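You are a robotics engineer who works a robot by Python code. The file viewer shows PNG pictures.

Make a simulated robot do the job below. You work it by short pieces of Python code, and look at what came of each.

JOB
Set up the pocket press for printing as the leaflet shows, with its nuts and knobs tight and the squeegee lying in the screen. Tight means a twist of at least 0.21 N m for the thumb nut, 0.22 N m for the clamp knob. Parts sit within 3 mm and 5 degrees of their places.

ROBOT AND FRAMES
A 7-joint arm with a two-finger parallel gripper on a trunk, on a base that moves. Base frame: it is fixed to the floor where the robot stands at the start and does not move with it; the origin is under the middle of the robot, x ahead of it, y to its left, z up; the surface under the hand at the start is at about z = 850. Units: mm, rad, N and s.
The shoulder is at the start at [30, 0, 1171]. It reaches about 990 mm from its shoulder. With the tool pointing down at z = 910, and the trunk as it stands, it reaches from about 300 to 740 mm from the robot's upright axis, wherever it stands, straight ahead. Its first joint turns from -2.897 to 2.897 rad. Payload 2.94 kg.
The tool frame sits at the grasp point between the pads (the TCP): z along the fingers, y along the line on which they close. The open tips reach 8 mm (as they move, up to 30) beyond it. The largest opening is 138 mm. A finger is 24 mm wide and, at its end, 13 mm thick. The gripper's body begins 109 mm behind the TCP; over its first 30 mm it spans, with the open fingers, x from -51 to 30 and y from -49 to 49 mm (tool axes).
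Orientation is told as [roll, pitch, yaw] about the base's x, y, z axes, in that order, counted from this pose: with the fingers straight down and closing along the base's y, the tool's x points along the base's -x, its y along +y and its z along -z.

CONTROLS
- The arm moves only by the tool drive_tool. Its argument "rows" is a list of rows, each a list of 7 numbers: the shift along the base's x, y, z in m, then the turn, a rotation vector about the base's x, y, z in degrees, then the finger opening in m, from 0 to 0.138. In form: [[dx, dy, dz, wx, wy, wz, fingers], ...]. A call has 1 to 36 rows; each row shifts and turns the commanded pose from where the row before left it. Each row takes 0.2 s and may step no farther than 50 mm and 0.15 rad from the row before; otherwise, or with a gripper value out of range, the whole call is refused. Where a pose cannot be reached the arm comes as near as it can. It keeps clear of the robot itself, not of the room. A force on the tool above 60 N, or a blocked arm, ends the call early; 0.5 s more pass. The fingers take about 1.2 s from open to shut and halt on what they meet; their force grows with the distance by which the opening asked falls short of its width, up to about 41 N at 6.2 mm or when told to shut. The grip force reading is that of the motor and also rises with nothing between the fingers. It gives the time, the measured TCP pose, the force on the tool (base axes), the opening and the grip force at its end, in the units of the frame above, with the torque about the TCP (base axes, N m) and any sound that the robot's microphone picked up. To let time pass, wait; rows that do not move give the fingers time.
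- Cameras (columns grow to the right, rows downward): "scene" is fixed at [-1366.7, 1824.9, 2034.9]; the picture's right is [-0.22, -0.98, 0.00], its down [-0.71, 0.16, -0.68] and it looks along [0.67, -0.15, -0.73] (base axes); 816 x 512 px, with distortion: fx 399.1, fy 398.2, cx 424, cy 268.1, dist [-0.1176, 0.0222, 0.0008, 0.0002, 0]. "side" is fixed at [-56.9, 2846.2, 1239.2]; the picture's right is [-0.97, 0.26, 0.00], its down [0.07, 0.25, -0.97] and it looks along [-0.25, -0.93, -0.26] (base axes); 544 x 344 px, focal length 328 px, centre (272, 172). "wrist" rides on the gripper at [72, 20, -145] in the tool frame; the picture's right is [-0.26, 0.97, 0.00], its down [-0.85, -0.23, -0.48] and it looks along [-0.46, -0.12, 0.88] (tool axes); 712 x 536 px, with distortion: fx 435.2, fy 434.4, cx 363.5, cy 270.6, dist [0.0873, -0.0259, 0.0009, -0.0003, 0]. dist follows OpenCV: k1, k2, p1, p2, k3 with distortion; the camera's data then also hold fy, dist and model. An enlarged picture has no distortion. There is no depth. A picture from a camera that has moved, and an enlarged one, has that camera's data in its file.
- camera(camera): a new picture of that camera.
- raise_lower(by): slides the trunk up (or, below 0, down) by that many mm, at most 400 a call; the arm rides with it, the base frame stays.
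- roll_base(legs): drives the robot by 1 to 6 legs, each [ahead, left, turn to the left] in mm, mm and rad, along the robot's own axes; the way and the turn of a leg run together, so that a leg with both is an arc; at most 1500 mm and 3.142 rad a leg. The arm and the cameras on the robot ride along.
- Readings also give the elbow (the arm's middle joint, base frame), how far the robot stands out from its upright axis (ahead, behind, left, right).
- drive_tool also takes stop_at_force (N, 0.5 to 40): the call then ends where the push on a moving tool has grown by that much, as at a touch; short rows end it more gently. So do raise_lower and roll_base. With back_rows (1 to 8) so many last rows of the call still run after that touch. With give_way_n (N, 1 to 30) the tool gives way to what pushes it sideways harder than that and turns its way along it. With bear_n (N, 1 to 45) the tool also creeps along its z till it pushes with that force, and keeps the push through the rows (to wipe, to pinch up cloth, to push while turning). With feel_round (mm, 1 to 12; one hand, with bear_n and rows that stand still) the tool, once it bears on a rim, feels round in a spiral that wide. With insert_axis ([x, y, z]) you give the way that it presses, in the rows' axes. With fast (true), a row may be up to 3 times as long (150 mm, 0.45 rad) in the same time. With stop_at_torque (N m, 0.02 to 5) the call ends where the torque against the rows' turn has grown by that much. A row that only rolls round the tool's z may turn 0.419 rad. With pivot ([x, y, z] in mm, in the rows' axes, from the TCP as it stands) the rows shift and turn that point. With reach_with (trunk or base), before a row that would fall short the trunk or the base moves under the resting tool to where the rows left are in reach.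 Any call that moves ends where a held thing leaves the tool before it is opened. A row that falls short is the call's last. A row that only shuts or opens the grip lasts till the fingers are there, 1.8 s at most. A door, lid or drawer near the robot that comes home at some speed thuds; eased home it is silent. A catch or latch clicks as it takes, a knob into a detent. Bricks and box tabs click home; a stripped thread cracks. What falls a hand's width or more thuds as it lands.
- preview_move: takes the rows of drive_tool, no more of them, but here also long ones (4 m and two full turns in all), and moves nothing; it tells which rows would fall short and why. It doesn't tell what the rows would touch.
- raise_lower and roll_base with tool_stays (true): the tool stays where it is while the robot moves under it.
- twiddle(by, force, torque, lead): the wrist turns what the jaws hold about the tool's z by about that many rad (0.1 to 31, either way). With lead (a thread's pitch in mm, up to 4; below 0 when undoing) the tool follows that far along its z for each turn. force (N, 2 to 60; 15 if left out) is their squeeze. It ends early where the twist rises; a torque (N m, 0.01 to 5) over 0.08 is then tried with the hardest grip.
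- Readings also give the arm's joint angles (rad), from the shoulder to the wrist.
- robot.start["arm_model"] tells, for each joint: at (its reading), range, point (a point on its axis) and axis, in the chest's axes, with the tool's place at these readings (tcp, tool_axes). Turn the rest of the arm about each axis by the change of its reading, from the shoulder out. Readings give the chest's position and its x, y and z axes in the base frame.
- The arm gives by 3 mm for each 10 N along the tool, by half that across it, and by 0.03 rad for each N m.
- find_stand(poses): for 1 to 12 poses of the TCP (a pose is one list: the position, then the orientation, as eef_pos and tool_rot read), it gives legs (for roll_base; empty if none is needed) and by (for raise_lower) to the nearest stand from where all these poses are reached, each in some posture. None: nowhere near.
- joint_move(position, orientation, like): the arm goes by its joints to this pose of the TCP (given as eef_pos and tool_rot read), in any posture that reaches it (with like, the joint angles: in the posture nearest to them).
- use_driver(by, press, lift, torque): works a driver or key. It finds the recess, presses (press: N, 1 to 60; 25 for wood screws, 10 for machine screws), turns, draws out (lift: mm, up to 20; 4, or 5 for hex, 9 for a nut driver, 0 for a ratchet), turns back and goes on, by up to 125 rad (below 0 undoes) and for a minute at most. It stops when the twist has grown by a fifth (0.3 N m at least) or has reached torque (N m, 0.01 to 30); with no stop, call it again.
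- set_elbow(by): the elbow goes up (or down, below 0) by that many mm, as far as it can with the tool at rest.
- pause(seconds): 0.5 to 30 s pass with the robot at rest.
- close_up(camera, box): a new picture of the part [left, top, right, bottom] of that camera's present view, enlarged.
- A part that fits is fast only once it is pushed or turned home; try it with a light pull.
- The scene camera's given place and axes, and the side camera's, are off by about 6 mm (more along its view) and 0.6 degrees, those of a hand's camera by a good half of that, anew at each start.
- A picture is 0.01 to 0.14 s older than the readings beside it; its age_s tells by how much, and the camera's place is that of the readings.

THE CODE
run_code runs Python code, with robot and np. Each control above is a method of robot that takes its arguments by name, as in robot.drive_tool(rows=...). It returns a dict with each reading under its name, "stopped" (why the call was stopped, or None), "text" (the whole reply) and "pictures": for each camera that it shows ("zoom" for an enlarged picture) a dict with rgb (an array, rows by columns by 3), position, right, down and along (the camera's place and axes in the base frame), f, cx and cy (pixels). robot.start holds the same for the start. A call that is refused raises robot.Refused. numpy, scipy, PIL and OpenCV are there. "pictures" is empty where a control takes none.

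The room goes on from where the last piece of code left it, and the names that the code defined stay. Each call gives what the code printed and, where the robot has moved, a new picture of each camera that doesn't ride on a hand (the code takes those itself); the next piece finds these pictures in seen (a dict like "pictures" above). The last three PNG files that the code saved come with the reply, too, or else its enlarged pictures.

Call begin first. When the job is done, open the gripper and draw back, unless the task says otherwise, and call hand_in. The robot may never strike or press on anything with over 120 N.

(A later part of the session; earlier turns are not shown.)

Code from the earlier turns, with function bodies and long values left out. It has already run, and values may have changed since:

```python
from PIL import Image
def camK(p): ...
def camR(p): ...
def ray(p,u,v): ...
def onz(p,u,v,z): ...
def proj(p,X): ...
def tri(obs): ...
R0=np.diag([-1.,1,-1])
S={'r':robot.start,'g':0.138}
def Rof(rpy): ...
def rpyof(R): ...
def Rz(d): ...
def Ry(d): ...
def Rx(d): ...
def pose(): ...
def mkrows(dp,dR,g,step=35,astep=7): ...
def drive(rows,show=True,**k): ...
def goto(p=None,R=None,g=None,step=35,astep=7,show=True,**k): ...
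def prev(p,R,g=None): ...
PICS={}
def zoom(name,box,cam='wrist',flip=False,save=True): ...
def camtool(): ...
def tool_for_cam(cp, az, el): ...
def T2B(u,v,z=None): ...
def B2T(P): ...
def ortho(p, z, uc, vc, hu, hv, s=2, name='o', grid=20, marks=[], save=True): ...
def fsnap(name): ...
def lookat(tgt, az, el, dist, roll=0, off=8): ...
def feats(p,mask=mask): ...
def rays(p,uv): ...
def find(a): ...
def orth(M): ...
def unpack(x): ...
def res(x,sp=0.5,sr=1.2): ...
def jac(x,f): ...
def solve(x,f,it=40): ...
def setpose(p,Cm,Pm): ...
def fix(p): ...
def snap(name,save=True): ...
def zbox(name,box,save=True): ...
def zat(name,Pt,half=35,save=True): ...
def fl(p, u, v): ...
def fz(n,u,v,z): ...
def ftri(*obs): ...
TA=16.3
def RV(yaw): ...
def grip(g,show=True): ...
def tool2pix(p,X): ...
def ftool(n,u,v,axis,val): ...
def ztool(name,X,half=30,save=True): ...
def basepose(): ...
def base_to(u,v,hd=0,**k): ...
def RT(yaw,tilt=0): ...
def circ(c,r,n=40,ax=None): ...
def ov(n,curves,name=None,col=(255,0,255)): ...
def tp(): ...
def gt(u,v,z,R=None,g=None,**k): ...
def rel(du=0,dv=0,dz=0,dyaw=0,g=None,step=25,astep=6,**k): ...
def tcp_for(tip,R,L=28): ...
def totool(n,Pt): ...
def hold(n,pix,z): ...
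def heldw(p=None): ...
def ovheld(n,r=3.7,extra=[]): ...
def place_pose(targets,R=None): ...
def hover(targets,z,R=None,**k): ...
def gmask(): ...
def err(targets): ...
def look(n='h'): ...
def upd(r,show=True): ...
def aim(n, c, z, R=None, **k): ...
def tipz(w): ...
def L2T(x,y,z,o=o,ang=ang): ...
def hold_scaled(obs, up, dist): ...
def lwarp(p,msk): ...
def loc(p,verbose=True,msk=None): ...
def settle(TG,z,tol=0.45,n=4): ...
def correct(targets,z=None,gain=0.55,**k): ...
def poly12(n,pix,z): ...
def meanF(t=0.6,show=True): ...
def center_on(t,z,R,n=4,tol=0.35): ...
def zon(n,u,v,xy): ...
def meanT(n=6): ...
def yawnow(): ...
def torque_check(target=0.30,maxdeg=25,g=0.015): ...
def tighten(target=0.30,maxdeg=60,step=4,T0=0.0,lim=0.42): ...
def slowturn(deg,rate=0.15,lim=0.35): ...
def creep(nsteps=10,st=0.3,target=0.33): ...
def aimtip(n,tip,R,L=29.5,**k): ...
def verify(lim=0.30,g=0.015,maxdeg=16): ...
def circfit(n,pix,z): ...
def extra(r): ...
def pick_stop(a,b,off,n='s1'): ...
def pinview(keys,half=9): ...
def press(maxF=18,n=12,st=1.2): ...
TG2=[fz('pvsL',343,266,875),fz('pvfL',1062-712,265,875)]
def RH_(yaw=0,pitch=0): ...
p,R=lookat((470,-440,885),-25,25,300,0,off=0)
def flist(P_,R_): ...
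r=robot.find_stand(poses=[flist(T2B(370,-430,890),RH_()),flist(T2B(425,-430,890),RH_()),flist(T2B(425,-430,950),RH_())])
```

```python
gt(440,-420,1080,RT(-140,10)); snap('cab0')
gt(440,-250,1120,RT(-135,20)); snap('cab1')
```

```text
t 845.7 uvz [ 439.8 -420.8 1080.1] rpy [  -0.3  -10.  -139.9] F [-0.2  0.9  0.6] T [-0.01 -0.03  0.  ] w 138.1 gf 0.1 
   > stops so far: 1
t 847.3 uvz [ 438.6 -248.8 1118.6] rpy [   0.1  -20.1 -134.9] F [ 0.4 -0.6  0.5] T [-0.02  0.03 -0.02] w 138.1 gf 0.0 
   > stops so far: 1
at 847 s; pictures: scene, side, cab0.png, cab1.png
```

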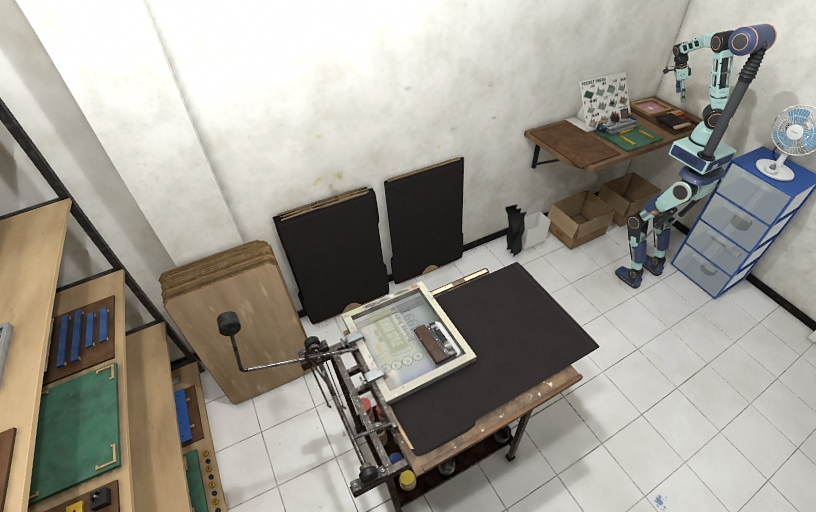

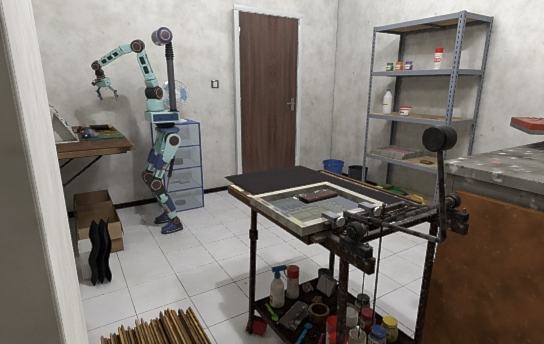

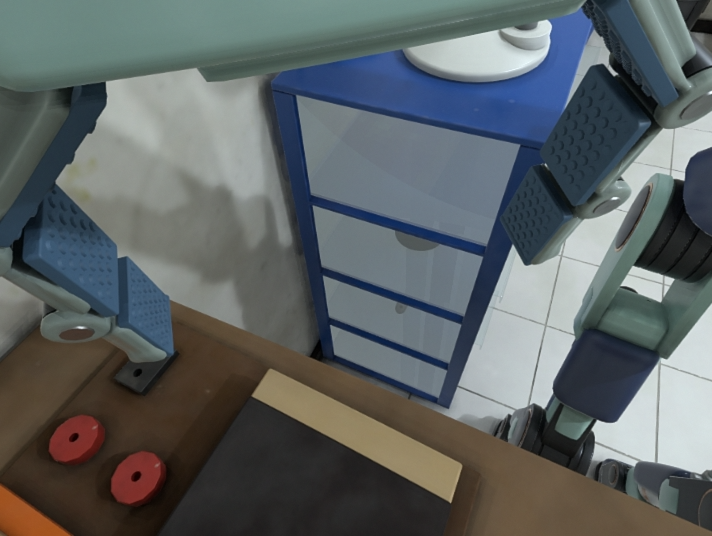

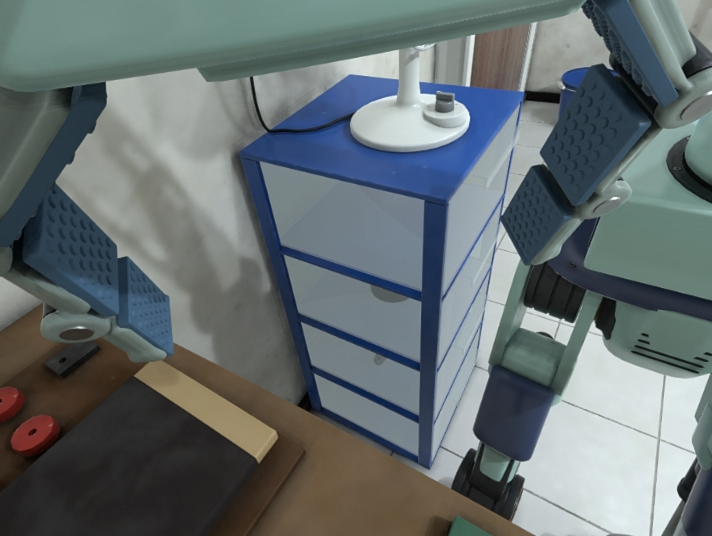

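```python
print('top near',ftri(('cab0',543,144),('cab1',447,202)),'top far',ftri(('cab0',272,83),('cab1',241,154)),'foot',ftri(('cab0',447,409),('cab1',430,468)))
print('back',fz('cab1',523,92,1020))
print('lipL',ftri(('P0a',61,307),('cab0',463,462),('cab1',277,431)))
print('lipR',ftri(('P0a',630,327),('cab0',270,368),('r0',457,528)))
print('lipL2',ftri(('P0a',75,211),('cab0',451,503),('cab1',258,462)))
print('lipR2',ftri(('P0a',630,230),('cab0',251,396),('cab1',135,376)))
print('backL',ftri(('P0b',87,236),('r0',279,315)),'backR',ftri(('P0b',653,252),('r0',444,320)))
print('knob1',ftri(('P0',446,297),('cab0',136,476),('cab1',33,432),('r0',495,394)),'knob2',ftri(('P0',517,299),('cab0',74,437),('r0',563,397)),'clamp',ftri(('P0',523,370),('cab0',138,373),('cab1',63,360),('r0',573,470)))
```

```text
top near (array([   9.13, -359.93,  853.98]), array([1.7, 1.4])) top far (array([  29.09, -746.4 ,  869.24]), array([2.1, 1.6])) foot (array([  26.61, -353.97,  -27.18]), array([0.9, 0.9]))
back [   6.03 -282.53 1020.  ]
lipL (array([ 431.07, -348.29,  890.44]), array([3.1, 1.8, 0.7]))
lipR (array([ 425.2 , -506.48,  889.45]), array([2. , 0.6, 1. ]))
lipL2 (array([ 457.41, -348.1 ,  886.78]), array([3.1, 2.5, 1.1]))
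lipR2 (array([ 450.83, -507.49,  888.47]), array([4. , 0.5, 1.2]))
backL (array([ 597.45, -357.1 ,  900.53]), array([0.7, 0.2])) backR (array([ 590.71, -512.65,  902.08]), array([0.4, 0.1]))
knob1 (array([ 528.8 , -558.52,  872.05]), array([1.2, 0.5, 0.7, 1.5])) knob2 (array([ 526.25, -619.53,  874.69]), array([0.9, 0.7, 1.2])) clamp (array([ 465.93, -618.54,  864.7 ]), array([1.1, 0.6, 0.5, 0.9]))
at 847 s; pictures: none, as the robot has not moved
```

```python
def upd(r,show=True):
    S['r']=r
    if show:
        Rr=Rz(-TA)@Rof(r['tool_rot'])
        print('t',r['time'],'uvz',B2T(r['eef_pos']).round(1),'z',Rr[:,2].round(3).tolist(),'y',Rr[:,1].round(3).tolist(),'F',B2T(r['wrist_force']).round(1),'T',B2T(r['ft_torque']).round(2),'w',r['gripper_width'],'gf',r['gripper_force'],'STOP' if r['stopped'] else '')
        e_=[l.replace("; the commanded pose now lies on the row's line, as far along as the tool got",'') for l in extra(r) if l!='stops so far: 1']
        if e_: print('   >',' | '.join(e_))
    return r
gt(470,-430,1060,RT(-90),0.04)
prev(T2B(440,-430,1010),RH_(0,45))
gt(440,-430,1010,RH_(0,45),astep=5); print(S['r']['joint angles'],B2T(S['r']['elbow']))
prev(T2B(420,-430,980),RH_(0,0))
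gt(420,-430,980,RH_(0,0),astep=5); print(S['r']['joint angles'],B2T(S['r']['elbow']))
snap('P1')
zoom('z1',[640,10,800,170],cam='scene')
```

```text
t 849.1 uvz [ 471.4 -431.  1061.1] z [-0.004, 0.002, -1.0] y [1.0, -0.001, -0.004] F [0.1 0.3 0.7] T [-0.01  0.02 -0.02] w 39.9 gf 0.1 
every row is in reach
t 851.5 uvz [ 439.7 -430.1 1010. ] z [0.709, -0.005, -0.705] y [0.705, 0.003, 0.709] F [-0.1  1.3  0.5] T [-0.05  0.    0.01] w 39.5 gf 0.1 
[0.939, 0.443, -0.353, 2.196, 1.431, 0.894, -0.85] [ 220.75 -221.35 1482.2 ]
every row is in reach
t 853.7 uvz [ 421.  -430.7  979.5] z [1.0, 0.001, -0.001] y [0.001, 0.002, 1.0] F [0.7 0.4 0.2] T [-0.01 -0.06 -0.04] w 39.5 gf 0.1 
[1.374, 1.031, -0.14, 2.1, 1.698, 1.686, -1.541] [ 183.09 -384.34 1326.3 ]
at 854 s; pictures: scene, side, P1.png, z1.png
```

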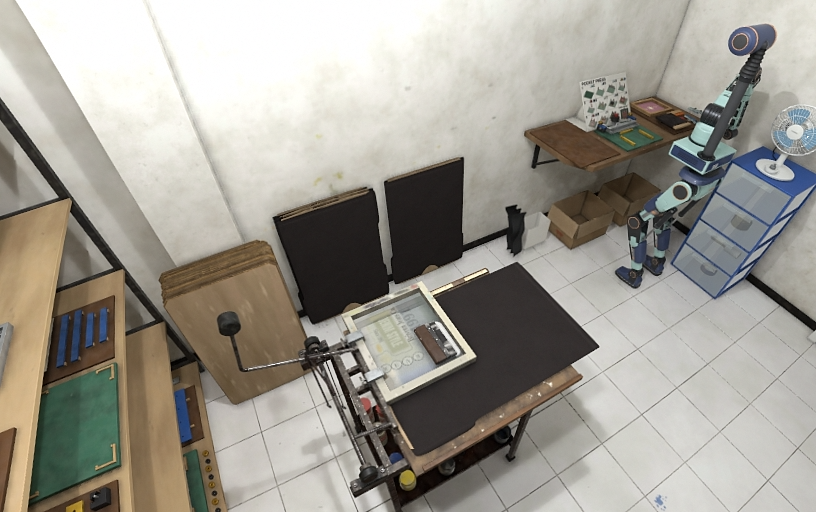

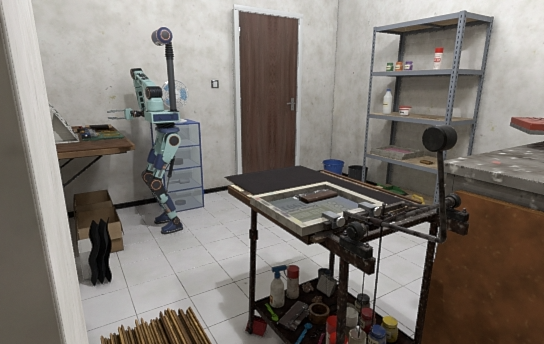

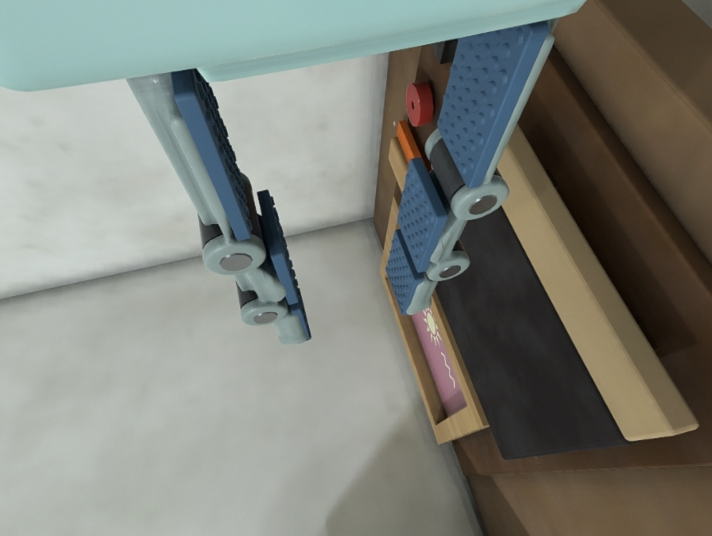

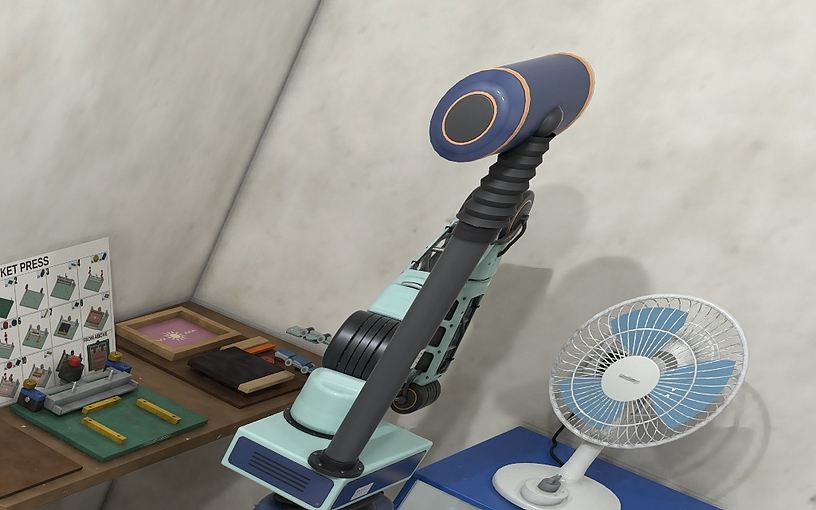

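```python
def snapH(name):
    p=snap(name,save=False); Image.fromarray(np.rot90(p['rgb'][::-1,::-1],-1)).save(name+'.png'); return p
prev(T2B(382,-428,900),RH_(0,0))
gt(382,-428,940,step=15); gt(382,-428,900,step=8,stop_at_force=5); print(S['r']['joint angles'],B2T(S['r']['elbow']))
snap('P2'); zat('P2a',(440,-365,880),35); zat('P2b',(440,-500,880),45)
```

```text
every row is in reach
t 854.8 uvz [ 381.4 -426.9  940.7] z [1.0, -0.002, -0.002] y [0.002, 0.003, 1.0] F [ 0.5 -0.2  0.9] T [-0.02  0.01  0.01] w 39.5 gf 0.1 
t 856.9 uvz [ 380.8 -429.6  900.2] z [1.0, -0.002, -0.002] y [0.002, 0.001, 1.0] F [-0.1  0.1 -0.5] T [0.01 0.04 0.01] w 39.9 gf 0.1 
[1.484, 1.26, -0.131, 1.957, 1.609, 1.695, -1.639] [ 155.91 -416.71 1247.9 ]
at 857 s; pictures: scene, side, P2.png, P2a.png, P2b.png
```

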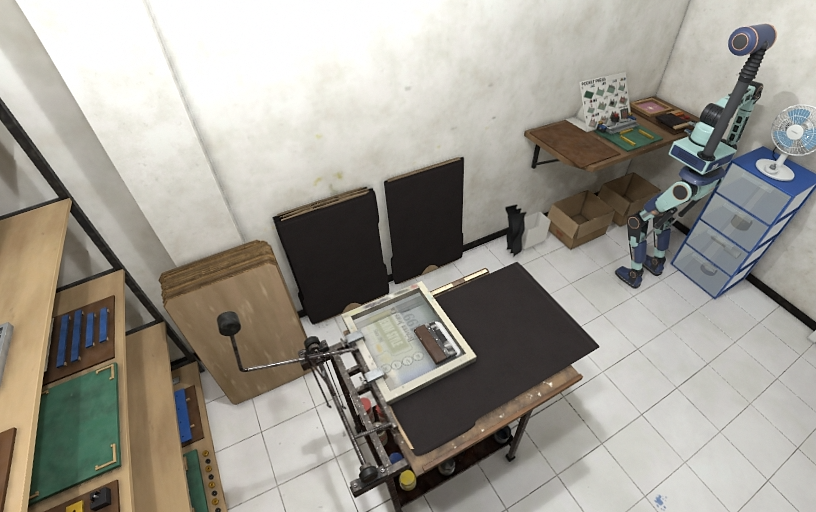

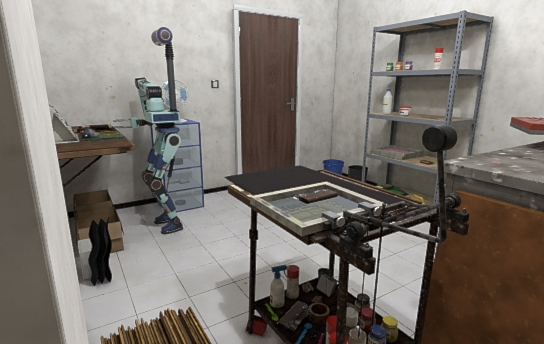

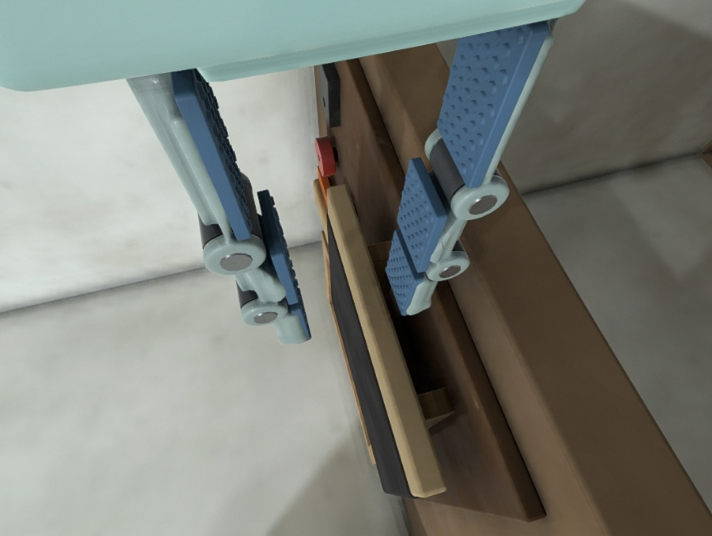

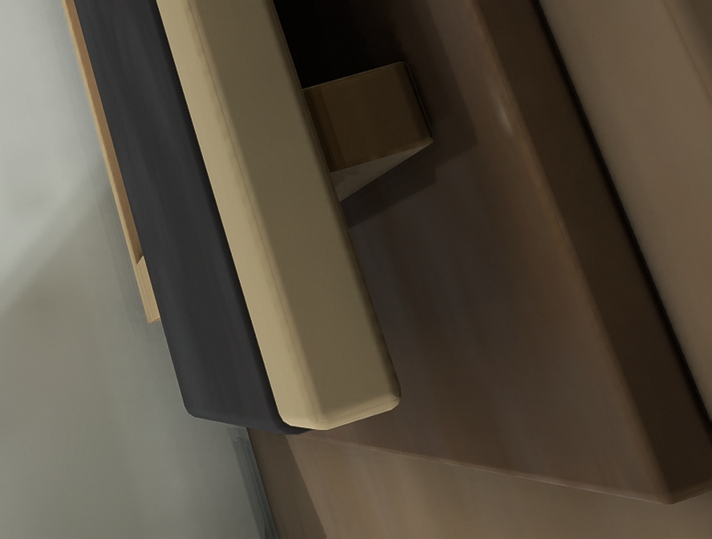

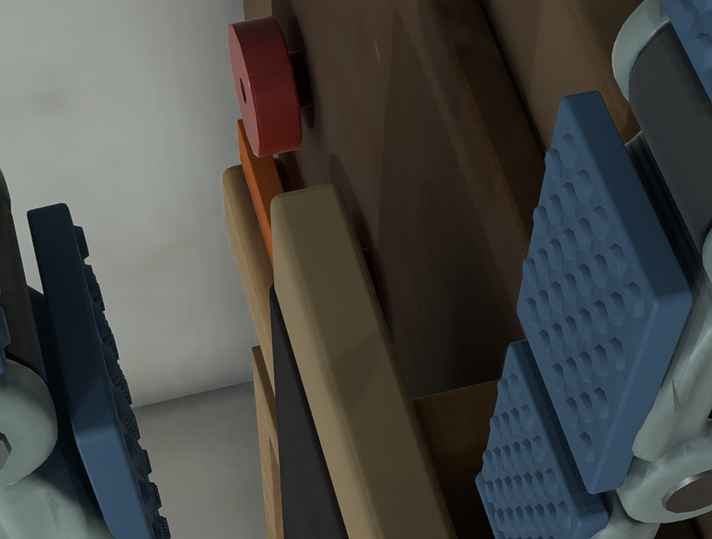

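```python
tl=ftri(('P2a',321,431),('P0a',61,307)); print('top L',tl); print('bot L',zon('P2a',402,406,tl[0]))
tr_=ftri(('P2b',271,197),('P0a',630,327)); print('top R',tr_); print('bot R',zon('P2b',336,182,tr_[0]))
print('back L',ftri(('P2a',186,415),('P0b',86,236),('P1',503,459)))
print('junction L',ftri(('P2a',282,424),('P0a',75,211),('P1',627,441)))
tc=ftri(('P2a',668,503),('P0a',39,347)); print('tray corner',tc)
print('rail',fz('P2a',433,141,tc[0][2]),fz('P2a',404,61,tc[0][2]),fz('P2',390,241,tc[0][2]))
print('table edge',ftri(('P2',625,400),('P0',340,473)), fz('P0',340,473,850))
for n,q in [('P0a',(61,307)),('P0a',(630,327)),('P0b',(86,236)),('P0b',(653,252))]: print(fz(n,*q,tl[0][2]))
```

```text
top L (array([ 431.67, -349.32,  891.79]), array([2. , 0.8]))
bot L [ 431.67 -349.46  881.57]
top R (array([ 425.51, -506.38,  892.24]), array([1. , 0.6]))
bot R [ 425.32 -506.63  881.47]
back L (array([ 600.7 , -355.16,  893.02]), array([6.4, 3.6, 2.2]))
junction L (array([ 457.15, -350.3 ,  891.99]), array([8. , 2. , 3.3]))
tray corner (array([ 422.27, -332.99,  858.77]), array([1.4, 0.5]))
rail [ 460.53 -380.03  858.77] [ 460.01 -391.92  858.77] [ 461.8  -484.21  858.77]
table edge (array([ 387.74, -411.48,  819.85]), array([146.1,  57.4])) [ 386.97 -462.42  850.  ]
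[ 431.68 -349.1   891.79]
[ 425.63 -506.3   891.79]
[ 602.   -353.86  891.79]
[ 595.96 -513.82  891.79]
at 857 s; pictures: none, as the robot has not moved
```

```python
for xs in (12,14):
    print('x',xs)
    for n,nm,q in [('f0','L pin',(243,287)),('f0','R pin',(571,206)),('f0','L ring outer',(128,275)),('f0','R ring outer',(664,160)),('f0','L ring low',(215,326)),('f0','R ring low',(560,246)),('f0','L tip outer',(268,420)),('f0','R tip outer',(522,362)),('f0','L mid outer',(236,326)),('f0','R mid outer',(528,252))]:
        print(nm,ftool(n,*q,0,xs))
    for n,nm,q in [('P2','L pin2',(236,262)),('P2','L ring2 outer',(202,260)),('P2','R pin2',(484,204)),('P2','R ring2 outer',(509,188)),('P2','L pin1',(263,317)),('P2','L ring1 outer',(241,318))]:
        print(nm,ftool(n,*q,0,xs))
```

```text
x 12
L pin [12.   12.21 -9.12]
R pin [ 12.   -14.25  -9.  ]
L ring outer [ 12.    20.51 -16.17]
R ring outer [ 12.   -21.35 -13.18]
L ring low [12.   14.79 -3.09]
R ring low [ 12.   -14.03  -1.77]
L tip outer [12.   11.39 20.6 ]
R tip outer [ 12.   -12.66  22.52]
L mid outer [12.   13.14 -2.05]
R mid outer [ 12.   -11.26  -2.18]
L pin2 [ 12.    34.64 -46.35]
L ring2 outer [ 12.    42.23 -51.06]
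R pin2 [ 12.   -37.26 -46.55]
R ring2 outer [ 12.   -43.06 -51.81]
L pin1 [12.   34.27 -6.03]
L ring1 outer [12.   41.15 -9.78]
x 14
L pin [ 14.    12.48 -13.6 ]
R pin [ 14.   -13.13 -13.49]
L ring outer [ 14.    20.51 -20.43]
R ring outer [ 14.   -20.02 -17.54]
L ring low [14.   14.98 -7.76]
R ring low [ 14.   -12.92  -6.49]
L tip outer [14.   11.68 15.17]
R tip outer [ 14.   -11.6   17.03]
L mid outer [14.   13.38 -6.76]
R mid outer [ 14.   -10.24  -6.88]
L pin2 [ 14.    34.19 -49.65]
L ring2 outer [ 14.    41.54 -54.2 ]
R pin2 [ 14.   -35.41 -49.84]
R ring2 outer [ 14.   -41.03 -54.93]
L pin1 [ 14.    33.83 -10.61]
L ring1 outer [ 14.    40.5  -14.24]
at 857 s; pictures: none, as the robot has not moved
```

```python
R=RH_(-2.2,0)
def aimP(n,P,R,**k):
    P_,R_=PICS[n]['tool']; d=T2B(*P)-R@np.array([0,-0.5,0])-P_
    return drive(mkrows(d,R@R_.T,k.pop('g',S['g']),k.pop('step',6),3),**k)
aimP('P2',(390,-426.5,887.3),R,g=0.019,stop_at_force=4)
snap('P3'); print(B2T(PICS['P3']['tool'][0])); ztool('P3z',(0,0,35),25)
ov('P3z',[np.array([[431.7,-349.3,892],[425.5,-506.4,892]]),np.array([[431.7,-349.3,881.4],[425.5,-506.4,881.4]])])
```

```text
t 858.1 uvz [ 391.8 -425.3  886.3] z [1.0, -0.03, 0.001] y [-0.001, -0.005, 1.0] F [-0.9 -0.3  0.2] T [-0.02 -0.03 -0.04] w 18.8 gf 0.1 
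[ 391.48 -425.83  886.96]
at 858 s; pictures: scene, side, P3.png, P3z.png
```

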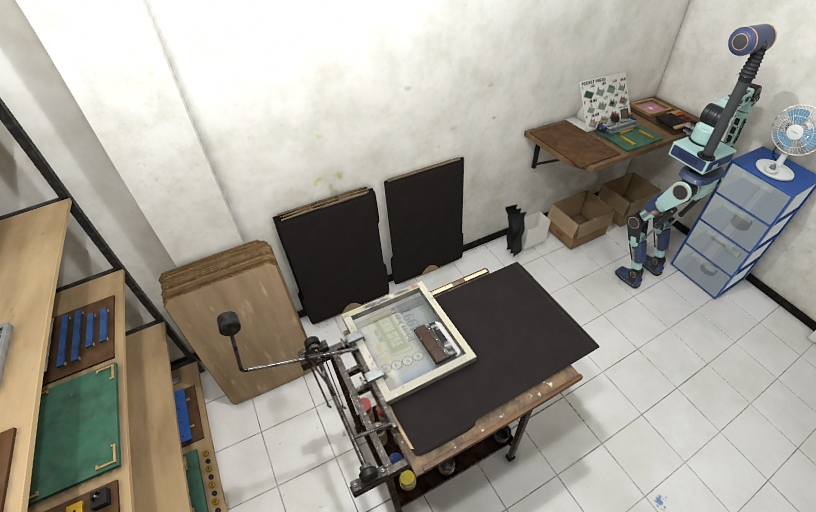

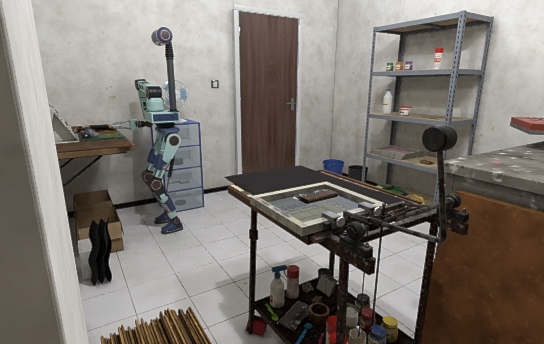

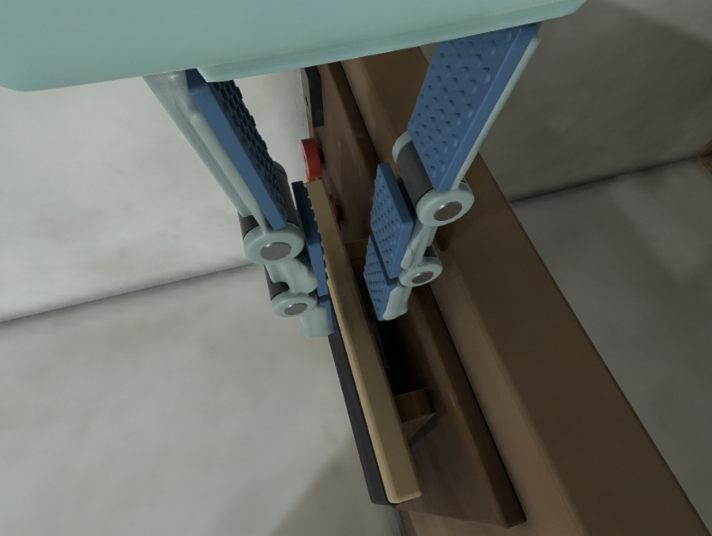

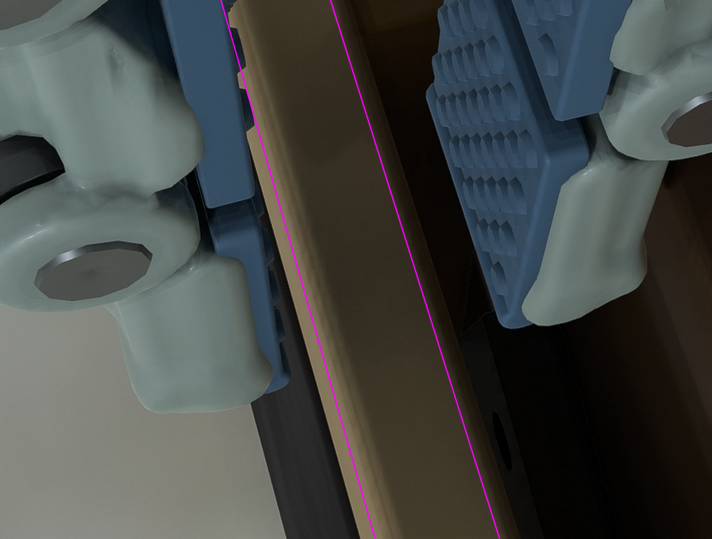

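```python
print('hole',fz('P3z',502,440,867),'corner',fz('P3z',462,338,867),fz('P3z',486,314,867))
im=PICS['P3z']['rgb'][::-1,::-1].astype(float); Image.fromarray((255*(im/255)**0.4).astype(np.uint8)).save('gam.png')
```

```text
hole [ 502.35 -432.57  867.  ] corner [ 507.6  -449.18  867.  ] [ 483.6  -442.04  867.  ]
at 858 s; pictures: gam.png
```

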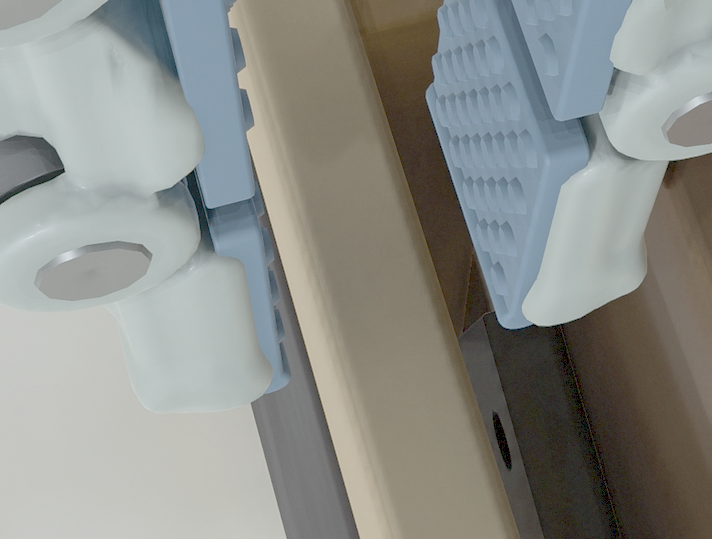

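```python
r=aimP('P3',(418.5,-427.6,887.0),R,step=2.5,stop_at_force=4)
snap('P4',save=False); print(B2T(PICS['P4']['tool'][0]))
if not r['stopped']:
    grip(0.0145); meanF(); grip(0.0); meanF()
snap('P5'); print(B2T(PICS['P5']['tool'][0])); zat('P5a',(440,-362,885),22); ztool('P5z',(0,0,20),22)
```

```text
t 860.7 uvz [ 417.4 -427.8  886.9] z [0.999, -0.039, -0.002] y [0.002, 0.002, 1.0] F [-0.7  0.3 -0.7] T [ 0.01 -0.01 -0.03] w 18.8 gf 0.0 
[ 417.24 -428.    887.42]
t 861.4 uvz [ 417.5 -427.7  887. ] z [0.999, -0.039, -0.002] y [0.002, 0.002, 1.0] F [-0.4 -0.2 -0.1] T [-0.04 -0.01  0.06] w 15.1 gf 0.0 
meanF [ 0.07  0.06 -0.09] T [-0.    0.02  0.  ] z 886.9
t 862.8 uvz [ 417.5 -427.7  886.7] z [0.999, -0.039, -0.002] y [0.002, 0.002, 1.0] F [-0.3 -0.6 -0.1] T [-0.   -0.01  0.  ] w 12.4 gf 40.8 
meanF [ 0.01  0.15 -0.01] T [0.01 0.03 0.05] z 886.8
[ 417.37 -427.93  887.31]
at 863 s; pictures: scene, side, P5.png, P5a.png, P5z.png
```

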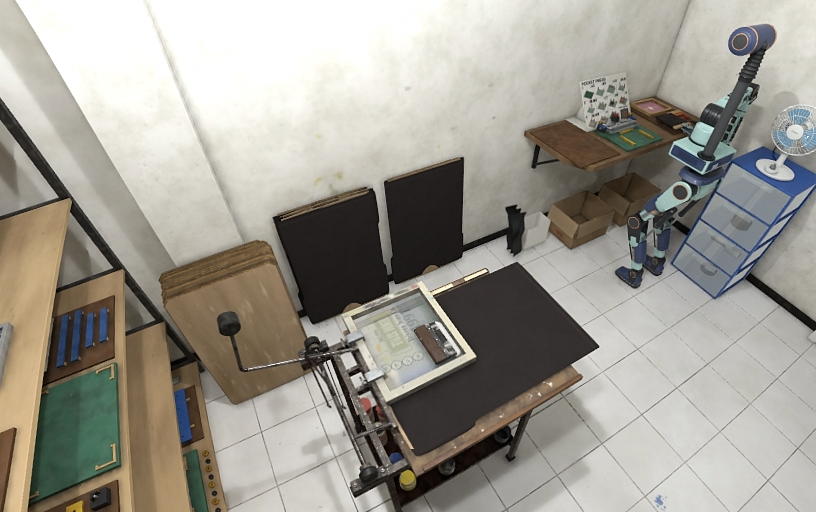

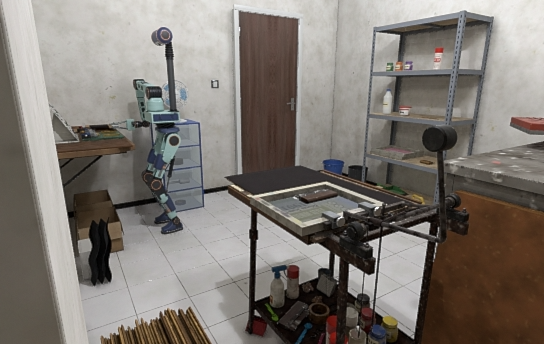

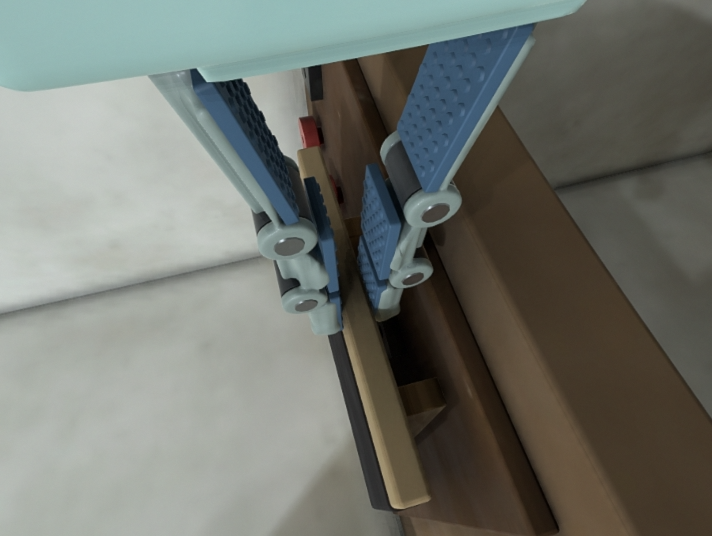

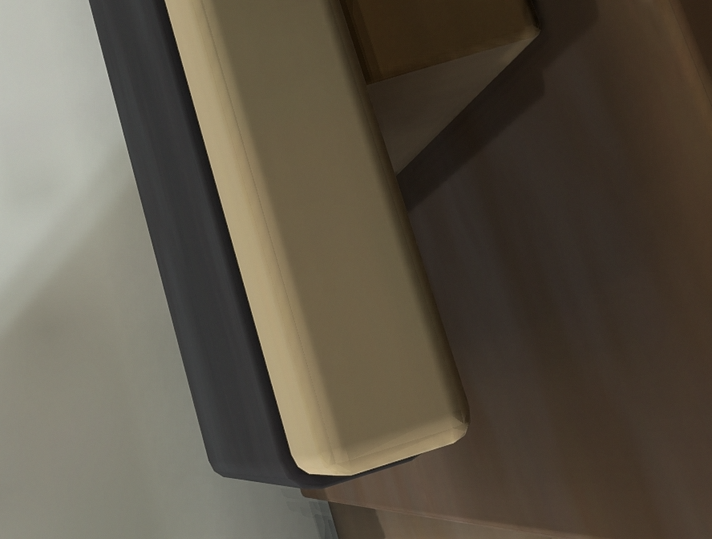

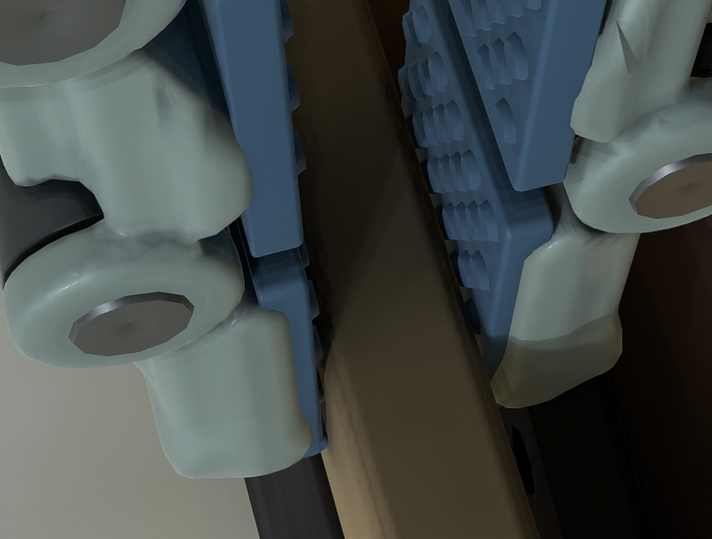

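```python
P_,R_=PICS['P5']['tool']
S['held']=dict(pts=np.array([totool('P5',(599,-433.85,880)),totool('P5',(428.65,-427.7,880))]),up=R_[2].copy()); print(S['held'])
qa=totool('P5',(440,-362,885))
rel(dz=6,step=1.5); meanF(); rel(dz=24,step=4); meanF()
snap('P6'); ztool('P6a',qa,22)
```

```text
{'pts': array([[  1.18,  -7.03, 181.74],
       [  0.69,  -7.29,  11.28]]), 'up': array([-0.,  1., -0.])}
t 864.7 uvz [ 417.5 -427.6  891.7] z [0.999, -0.038, -0.008] y [0.008, 0.003, 1.0] F [-0.4  0.1 -1.6] T [ 0.01  0.2  -0.01] w 12.4 gf 41.2 
meanF [ 0.46 -0.23 -2.21] T [-0.01  0.17  0.04] z 891.8
t 866.7 uvz [ 417.4 -428.9  916.4] z [0.999, -0.039, -0.003] y [0.003, -0.0, 1.0] F [ 0.  -0.3 -1.6] T [ 0.    0.23 -0.01] w 12.4 gf 40.6 
meanF [-0.13  0.06 -2.21] T [-0.    0.18  0.03] z 916.1
at 867 s; pictures: scene, side, P6.png, P6a.png
```

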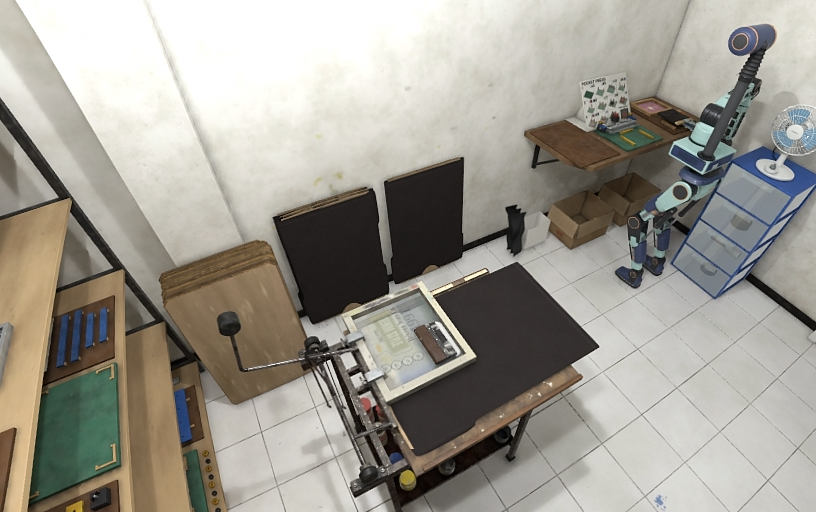

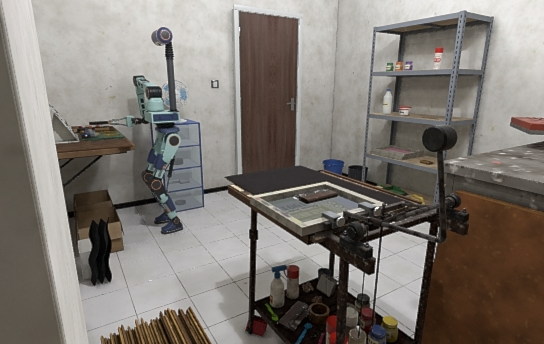

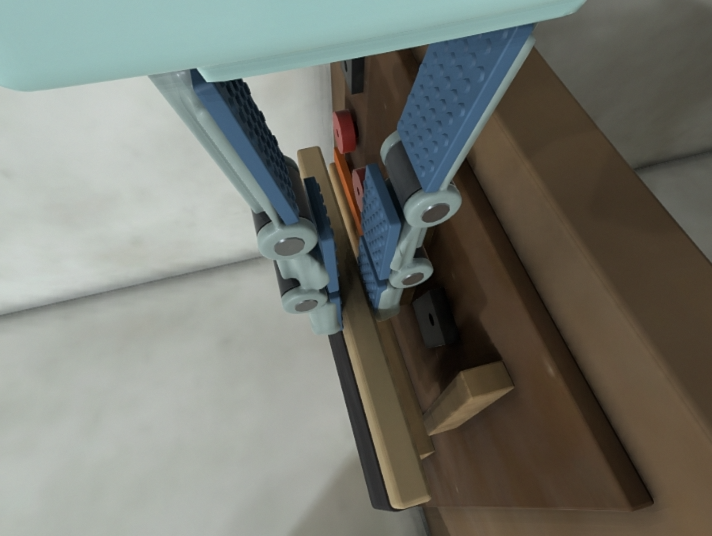

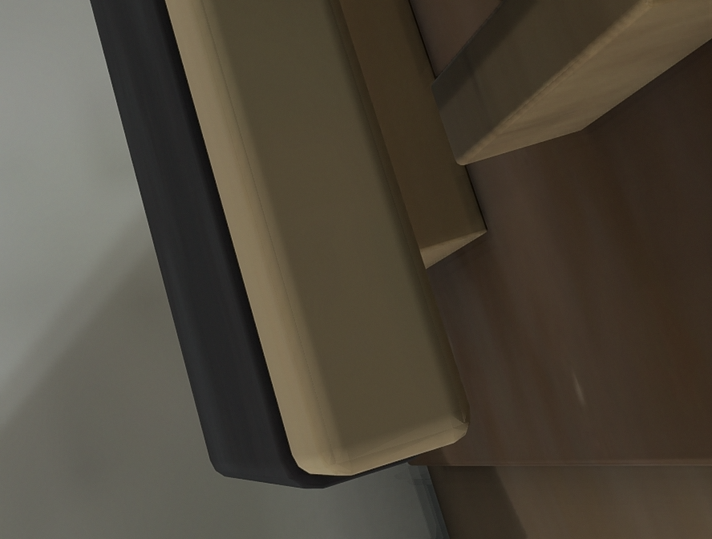

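```python
rel(du=-20,dz=60,step=10)
base_to(95,333)
print(S['r']['joint angles'],B2T(S['r']['elbow']))
TG=[np.array([535,-31.25,0]),np.array([535-170.46,-31.25,0])]
P_,R_=place_pose([(t[0],t[1],930) for t in TG]); print(B2T(P_)); prev(P_,R_)
hover(TG,930,step=10)
look(); err(TG); Image.fromarray(S['last']['rgb'][::-1,::-1]).save('h.png')
```

```text
t 869.2 uvz [ 396.9 -427.6  977.2] z [0.999, -0.039, -0.003] y [0.003, -0.0, 1.0] F [-0.5 -0.7 -2.8] T [-0.01  0.23  0.04] w 12.4 gf 40.8 
t 873.3 uvz [399.5 -28.9 977.1] z [0.999, -0.039, -0.003] y [0.003, -0.001, 1.0] F [-0.8 -0.6 -1.9] T [-0.01  0.21  0.02] w 12.4 gf 41.1 
base (array([ 95.61, 332.32]), np.float64(-0.08529439779770343)) [331.0, 283.0, 283.0, 409.0]
[1.468, 1.03, -0.103, 2.138, 1.655, 1.658, -1.587] [ 155.81    7.99 1329.5 ]
[353.27 -31.89 937.31]
every row is in reach
t 875.1 uvz [351.7 -32.1 937.5] z [1.0, 0.003, -0.005] y [0.005, -0.001, 1.0] F [ 0.  -0.2 -2.5] T [ 0.02  0.23 -0.03] w 12.4 gf 41.0 
loc n 149 d [-0.49  0.21  0.69] [-0.36 -0.47 -0.46] res 0.04
held at [[532.95, -30.57, 930.54], [362.49, -31.31, 931.13]] err [ 2.05 -0.31] dyaw -0.25 tilt [ 0.2  -0.18]
at 875 s; pictures: scene, side, h.png
```

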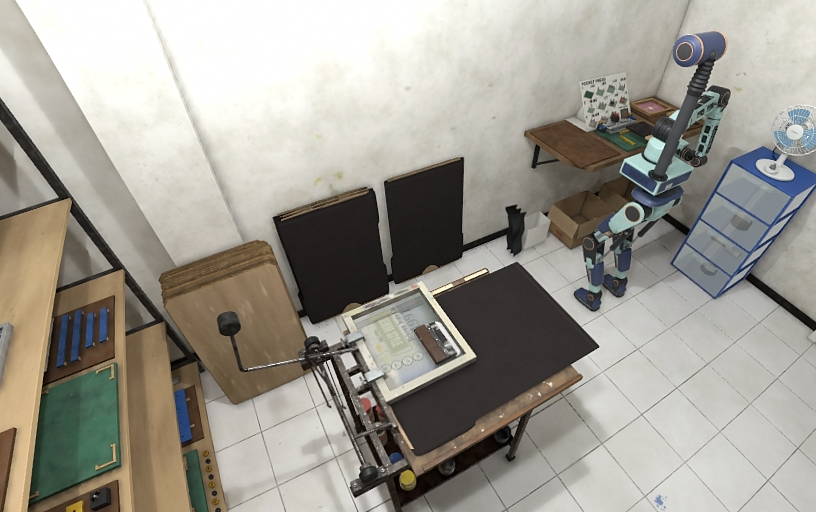

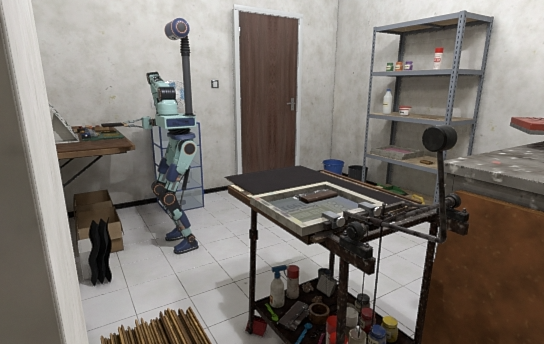

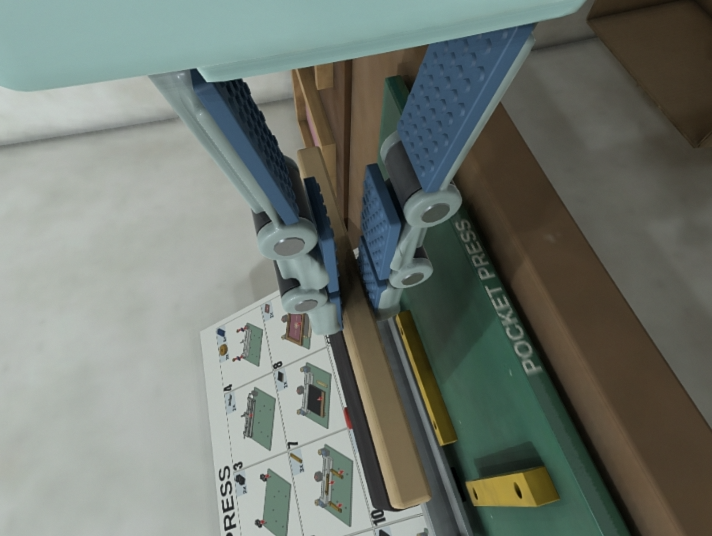

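```python
correct(TG,905); look(); err(TG)
settle(TG,883,tol=0.6,n=3)
zat('hz',(450,48,878),25)
W,up=heldw(); 
ov('hz',[np.array([W[0]+[0,80,0],W[1]+[26,80,0]]),np.array([W[0]+[0,80,14],W[1]+[26,80,14]]),np.array([[429,50.6,877.8],[539,50.6,877.8]]),np.array([[429,50.6,865.8],[429,50.6,877.8],[429,64.6,877.8],[429,64.6,865.8]])])
Image.fromarray(S['last']['rgb'][::-1,::-1]).save('h.png')
zoom('z1',[600,112,660,150],cam='scene')
```

```text
t 876.3 uvz [352.7 -32.4 911.1] z [1.0, 0.001, -0.002] y [0.002, 0.004, 1.0] F [ 0.1  1.  -2.2] T [-0.01  0.17  0.  ] w 12.4 gf 41.1 
loc n 163 d [-1.03 -0.38  0.24] [-0.08 -0.11 -1.01] res 0.04
held at [[534.31, -31.43, 903.97], [363.85, -31.88, 904.21]] err [0.69 0.4 ] dyaw -0.15 tilt [0.08 0.05]
loc n 164 d [-1.03 -0.39  0.24] [-0.08 -0.11 -1.  ] res 0.04
held at [[534.32, -31.43, 903.97], [363.86, -31.89, 904.21]] err [0.68 0.41] dyaw -0.15 tilt [0.08 0.05]
loc n 176 d [-0.75  0.1  -0.18] [-0.46  0.55 -0.8 ] res 0.04
held at [[535.2, -31.04, 883.34], [364.74, -31.47, 883.5]] err [-0.2   0.01] dyaw -0.15 tilt [0.05 0.09]
at 877 s; pictures: scene, side, hz.png, h.png, z1.png
```

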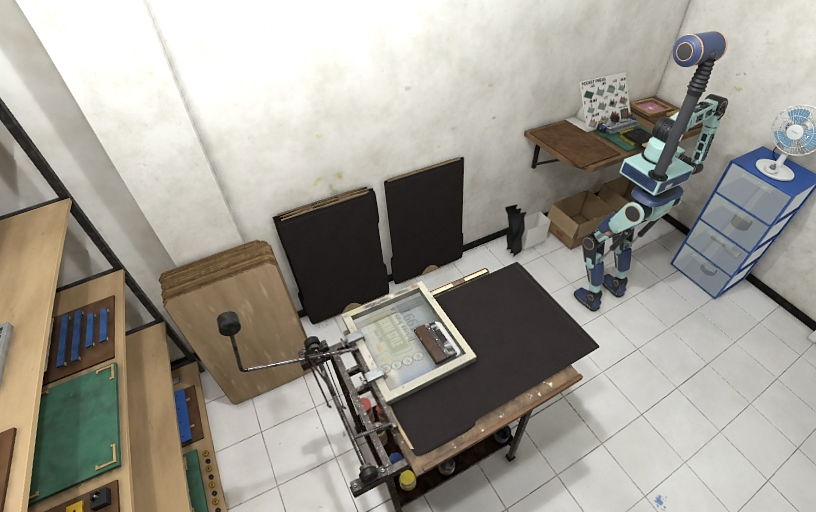

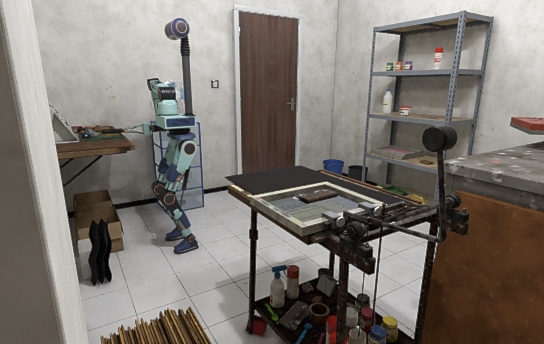

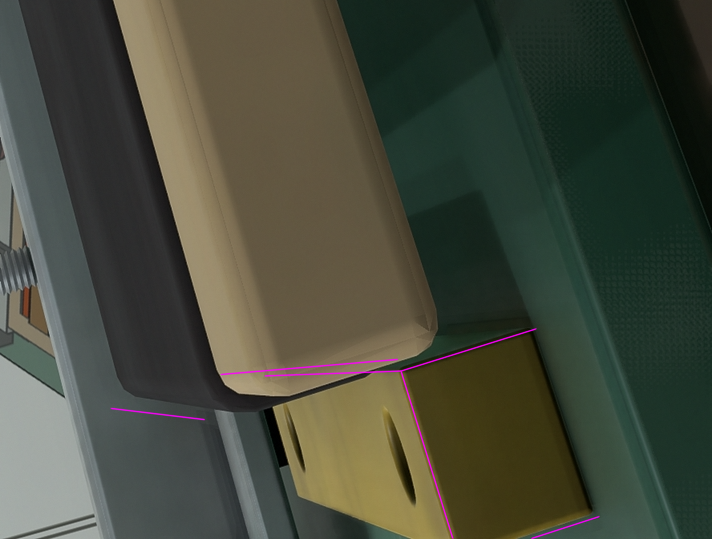

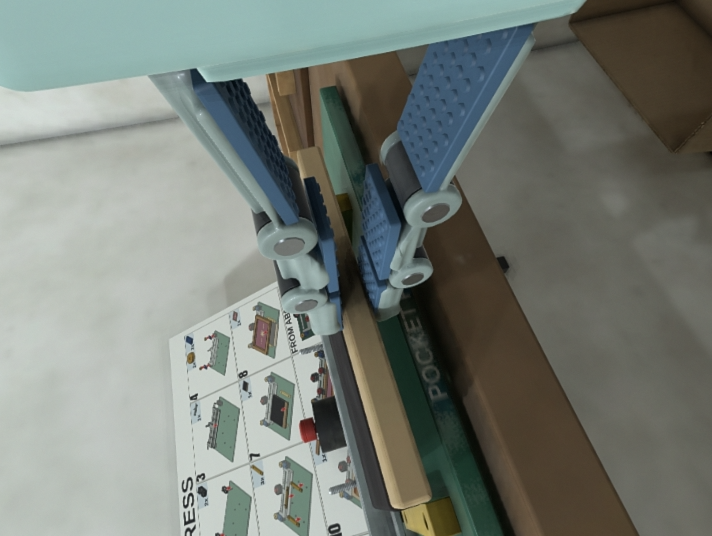

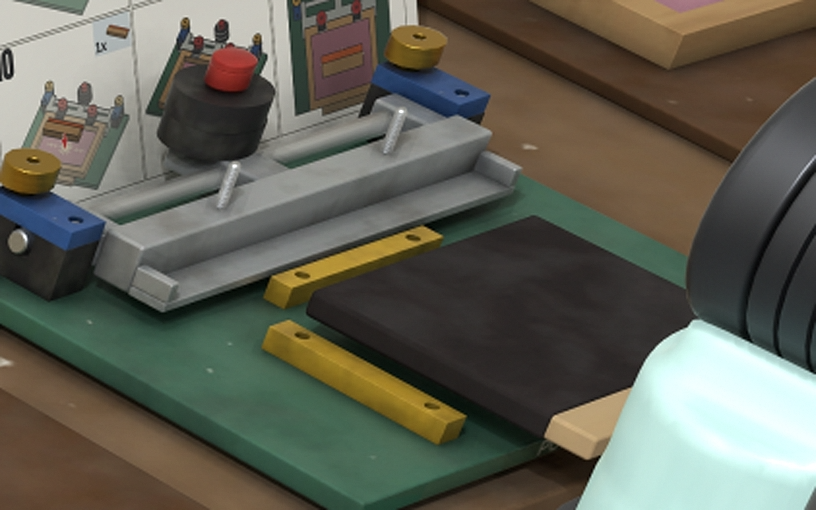

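```python
r=rel(dv=0.3,dz=-20,step=1.2,stop_at_force=3)
look(); err(TG); meanF()
zat('hz',(450,48,872),25)
zoom('z1',[600,112,660,150],cam='scene')
```

```text
t 881.3 uvz [356.  -30.4 873.7] z [1.0, -0.003, 0.008] y [-0.008, 0.0, 1.0] F [-0.1  0.   1.1] T [ 0.04  0.08 -0.04] w 12.4 gf 40.8 STOP
   > stopped in row 17: the force on the tool changed by as much as was asked
loc n 172 d [-0.75 -0.46 -0.2 ] [-0.94  0.63 -0.94] res 0.05
held at [[535.79, -30.68, 867.27], [365.34, -30.7, 865.97]] err [-0.79 -0.56] dyaw -0.01 tilt [-0.43 -0.11]
meanF [-0.06 -0.07  0.28] T [ 0.21 -0.03  0.01] z 873.8
at 882 s; pictures: scene, side, hz.png, z1.png
```

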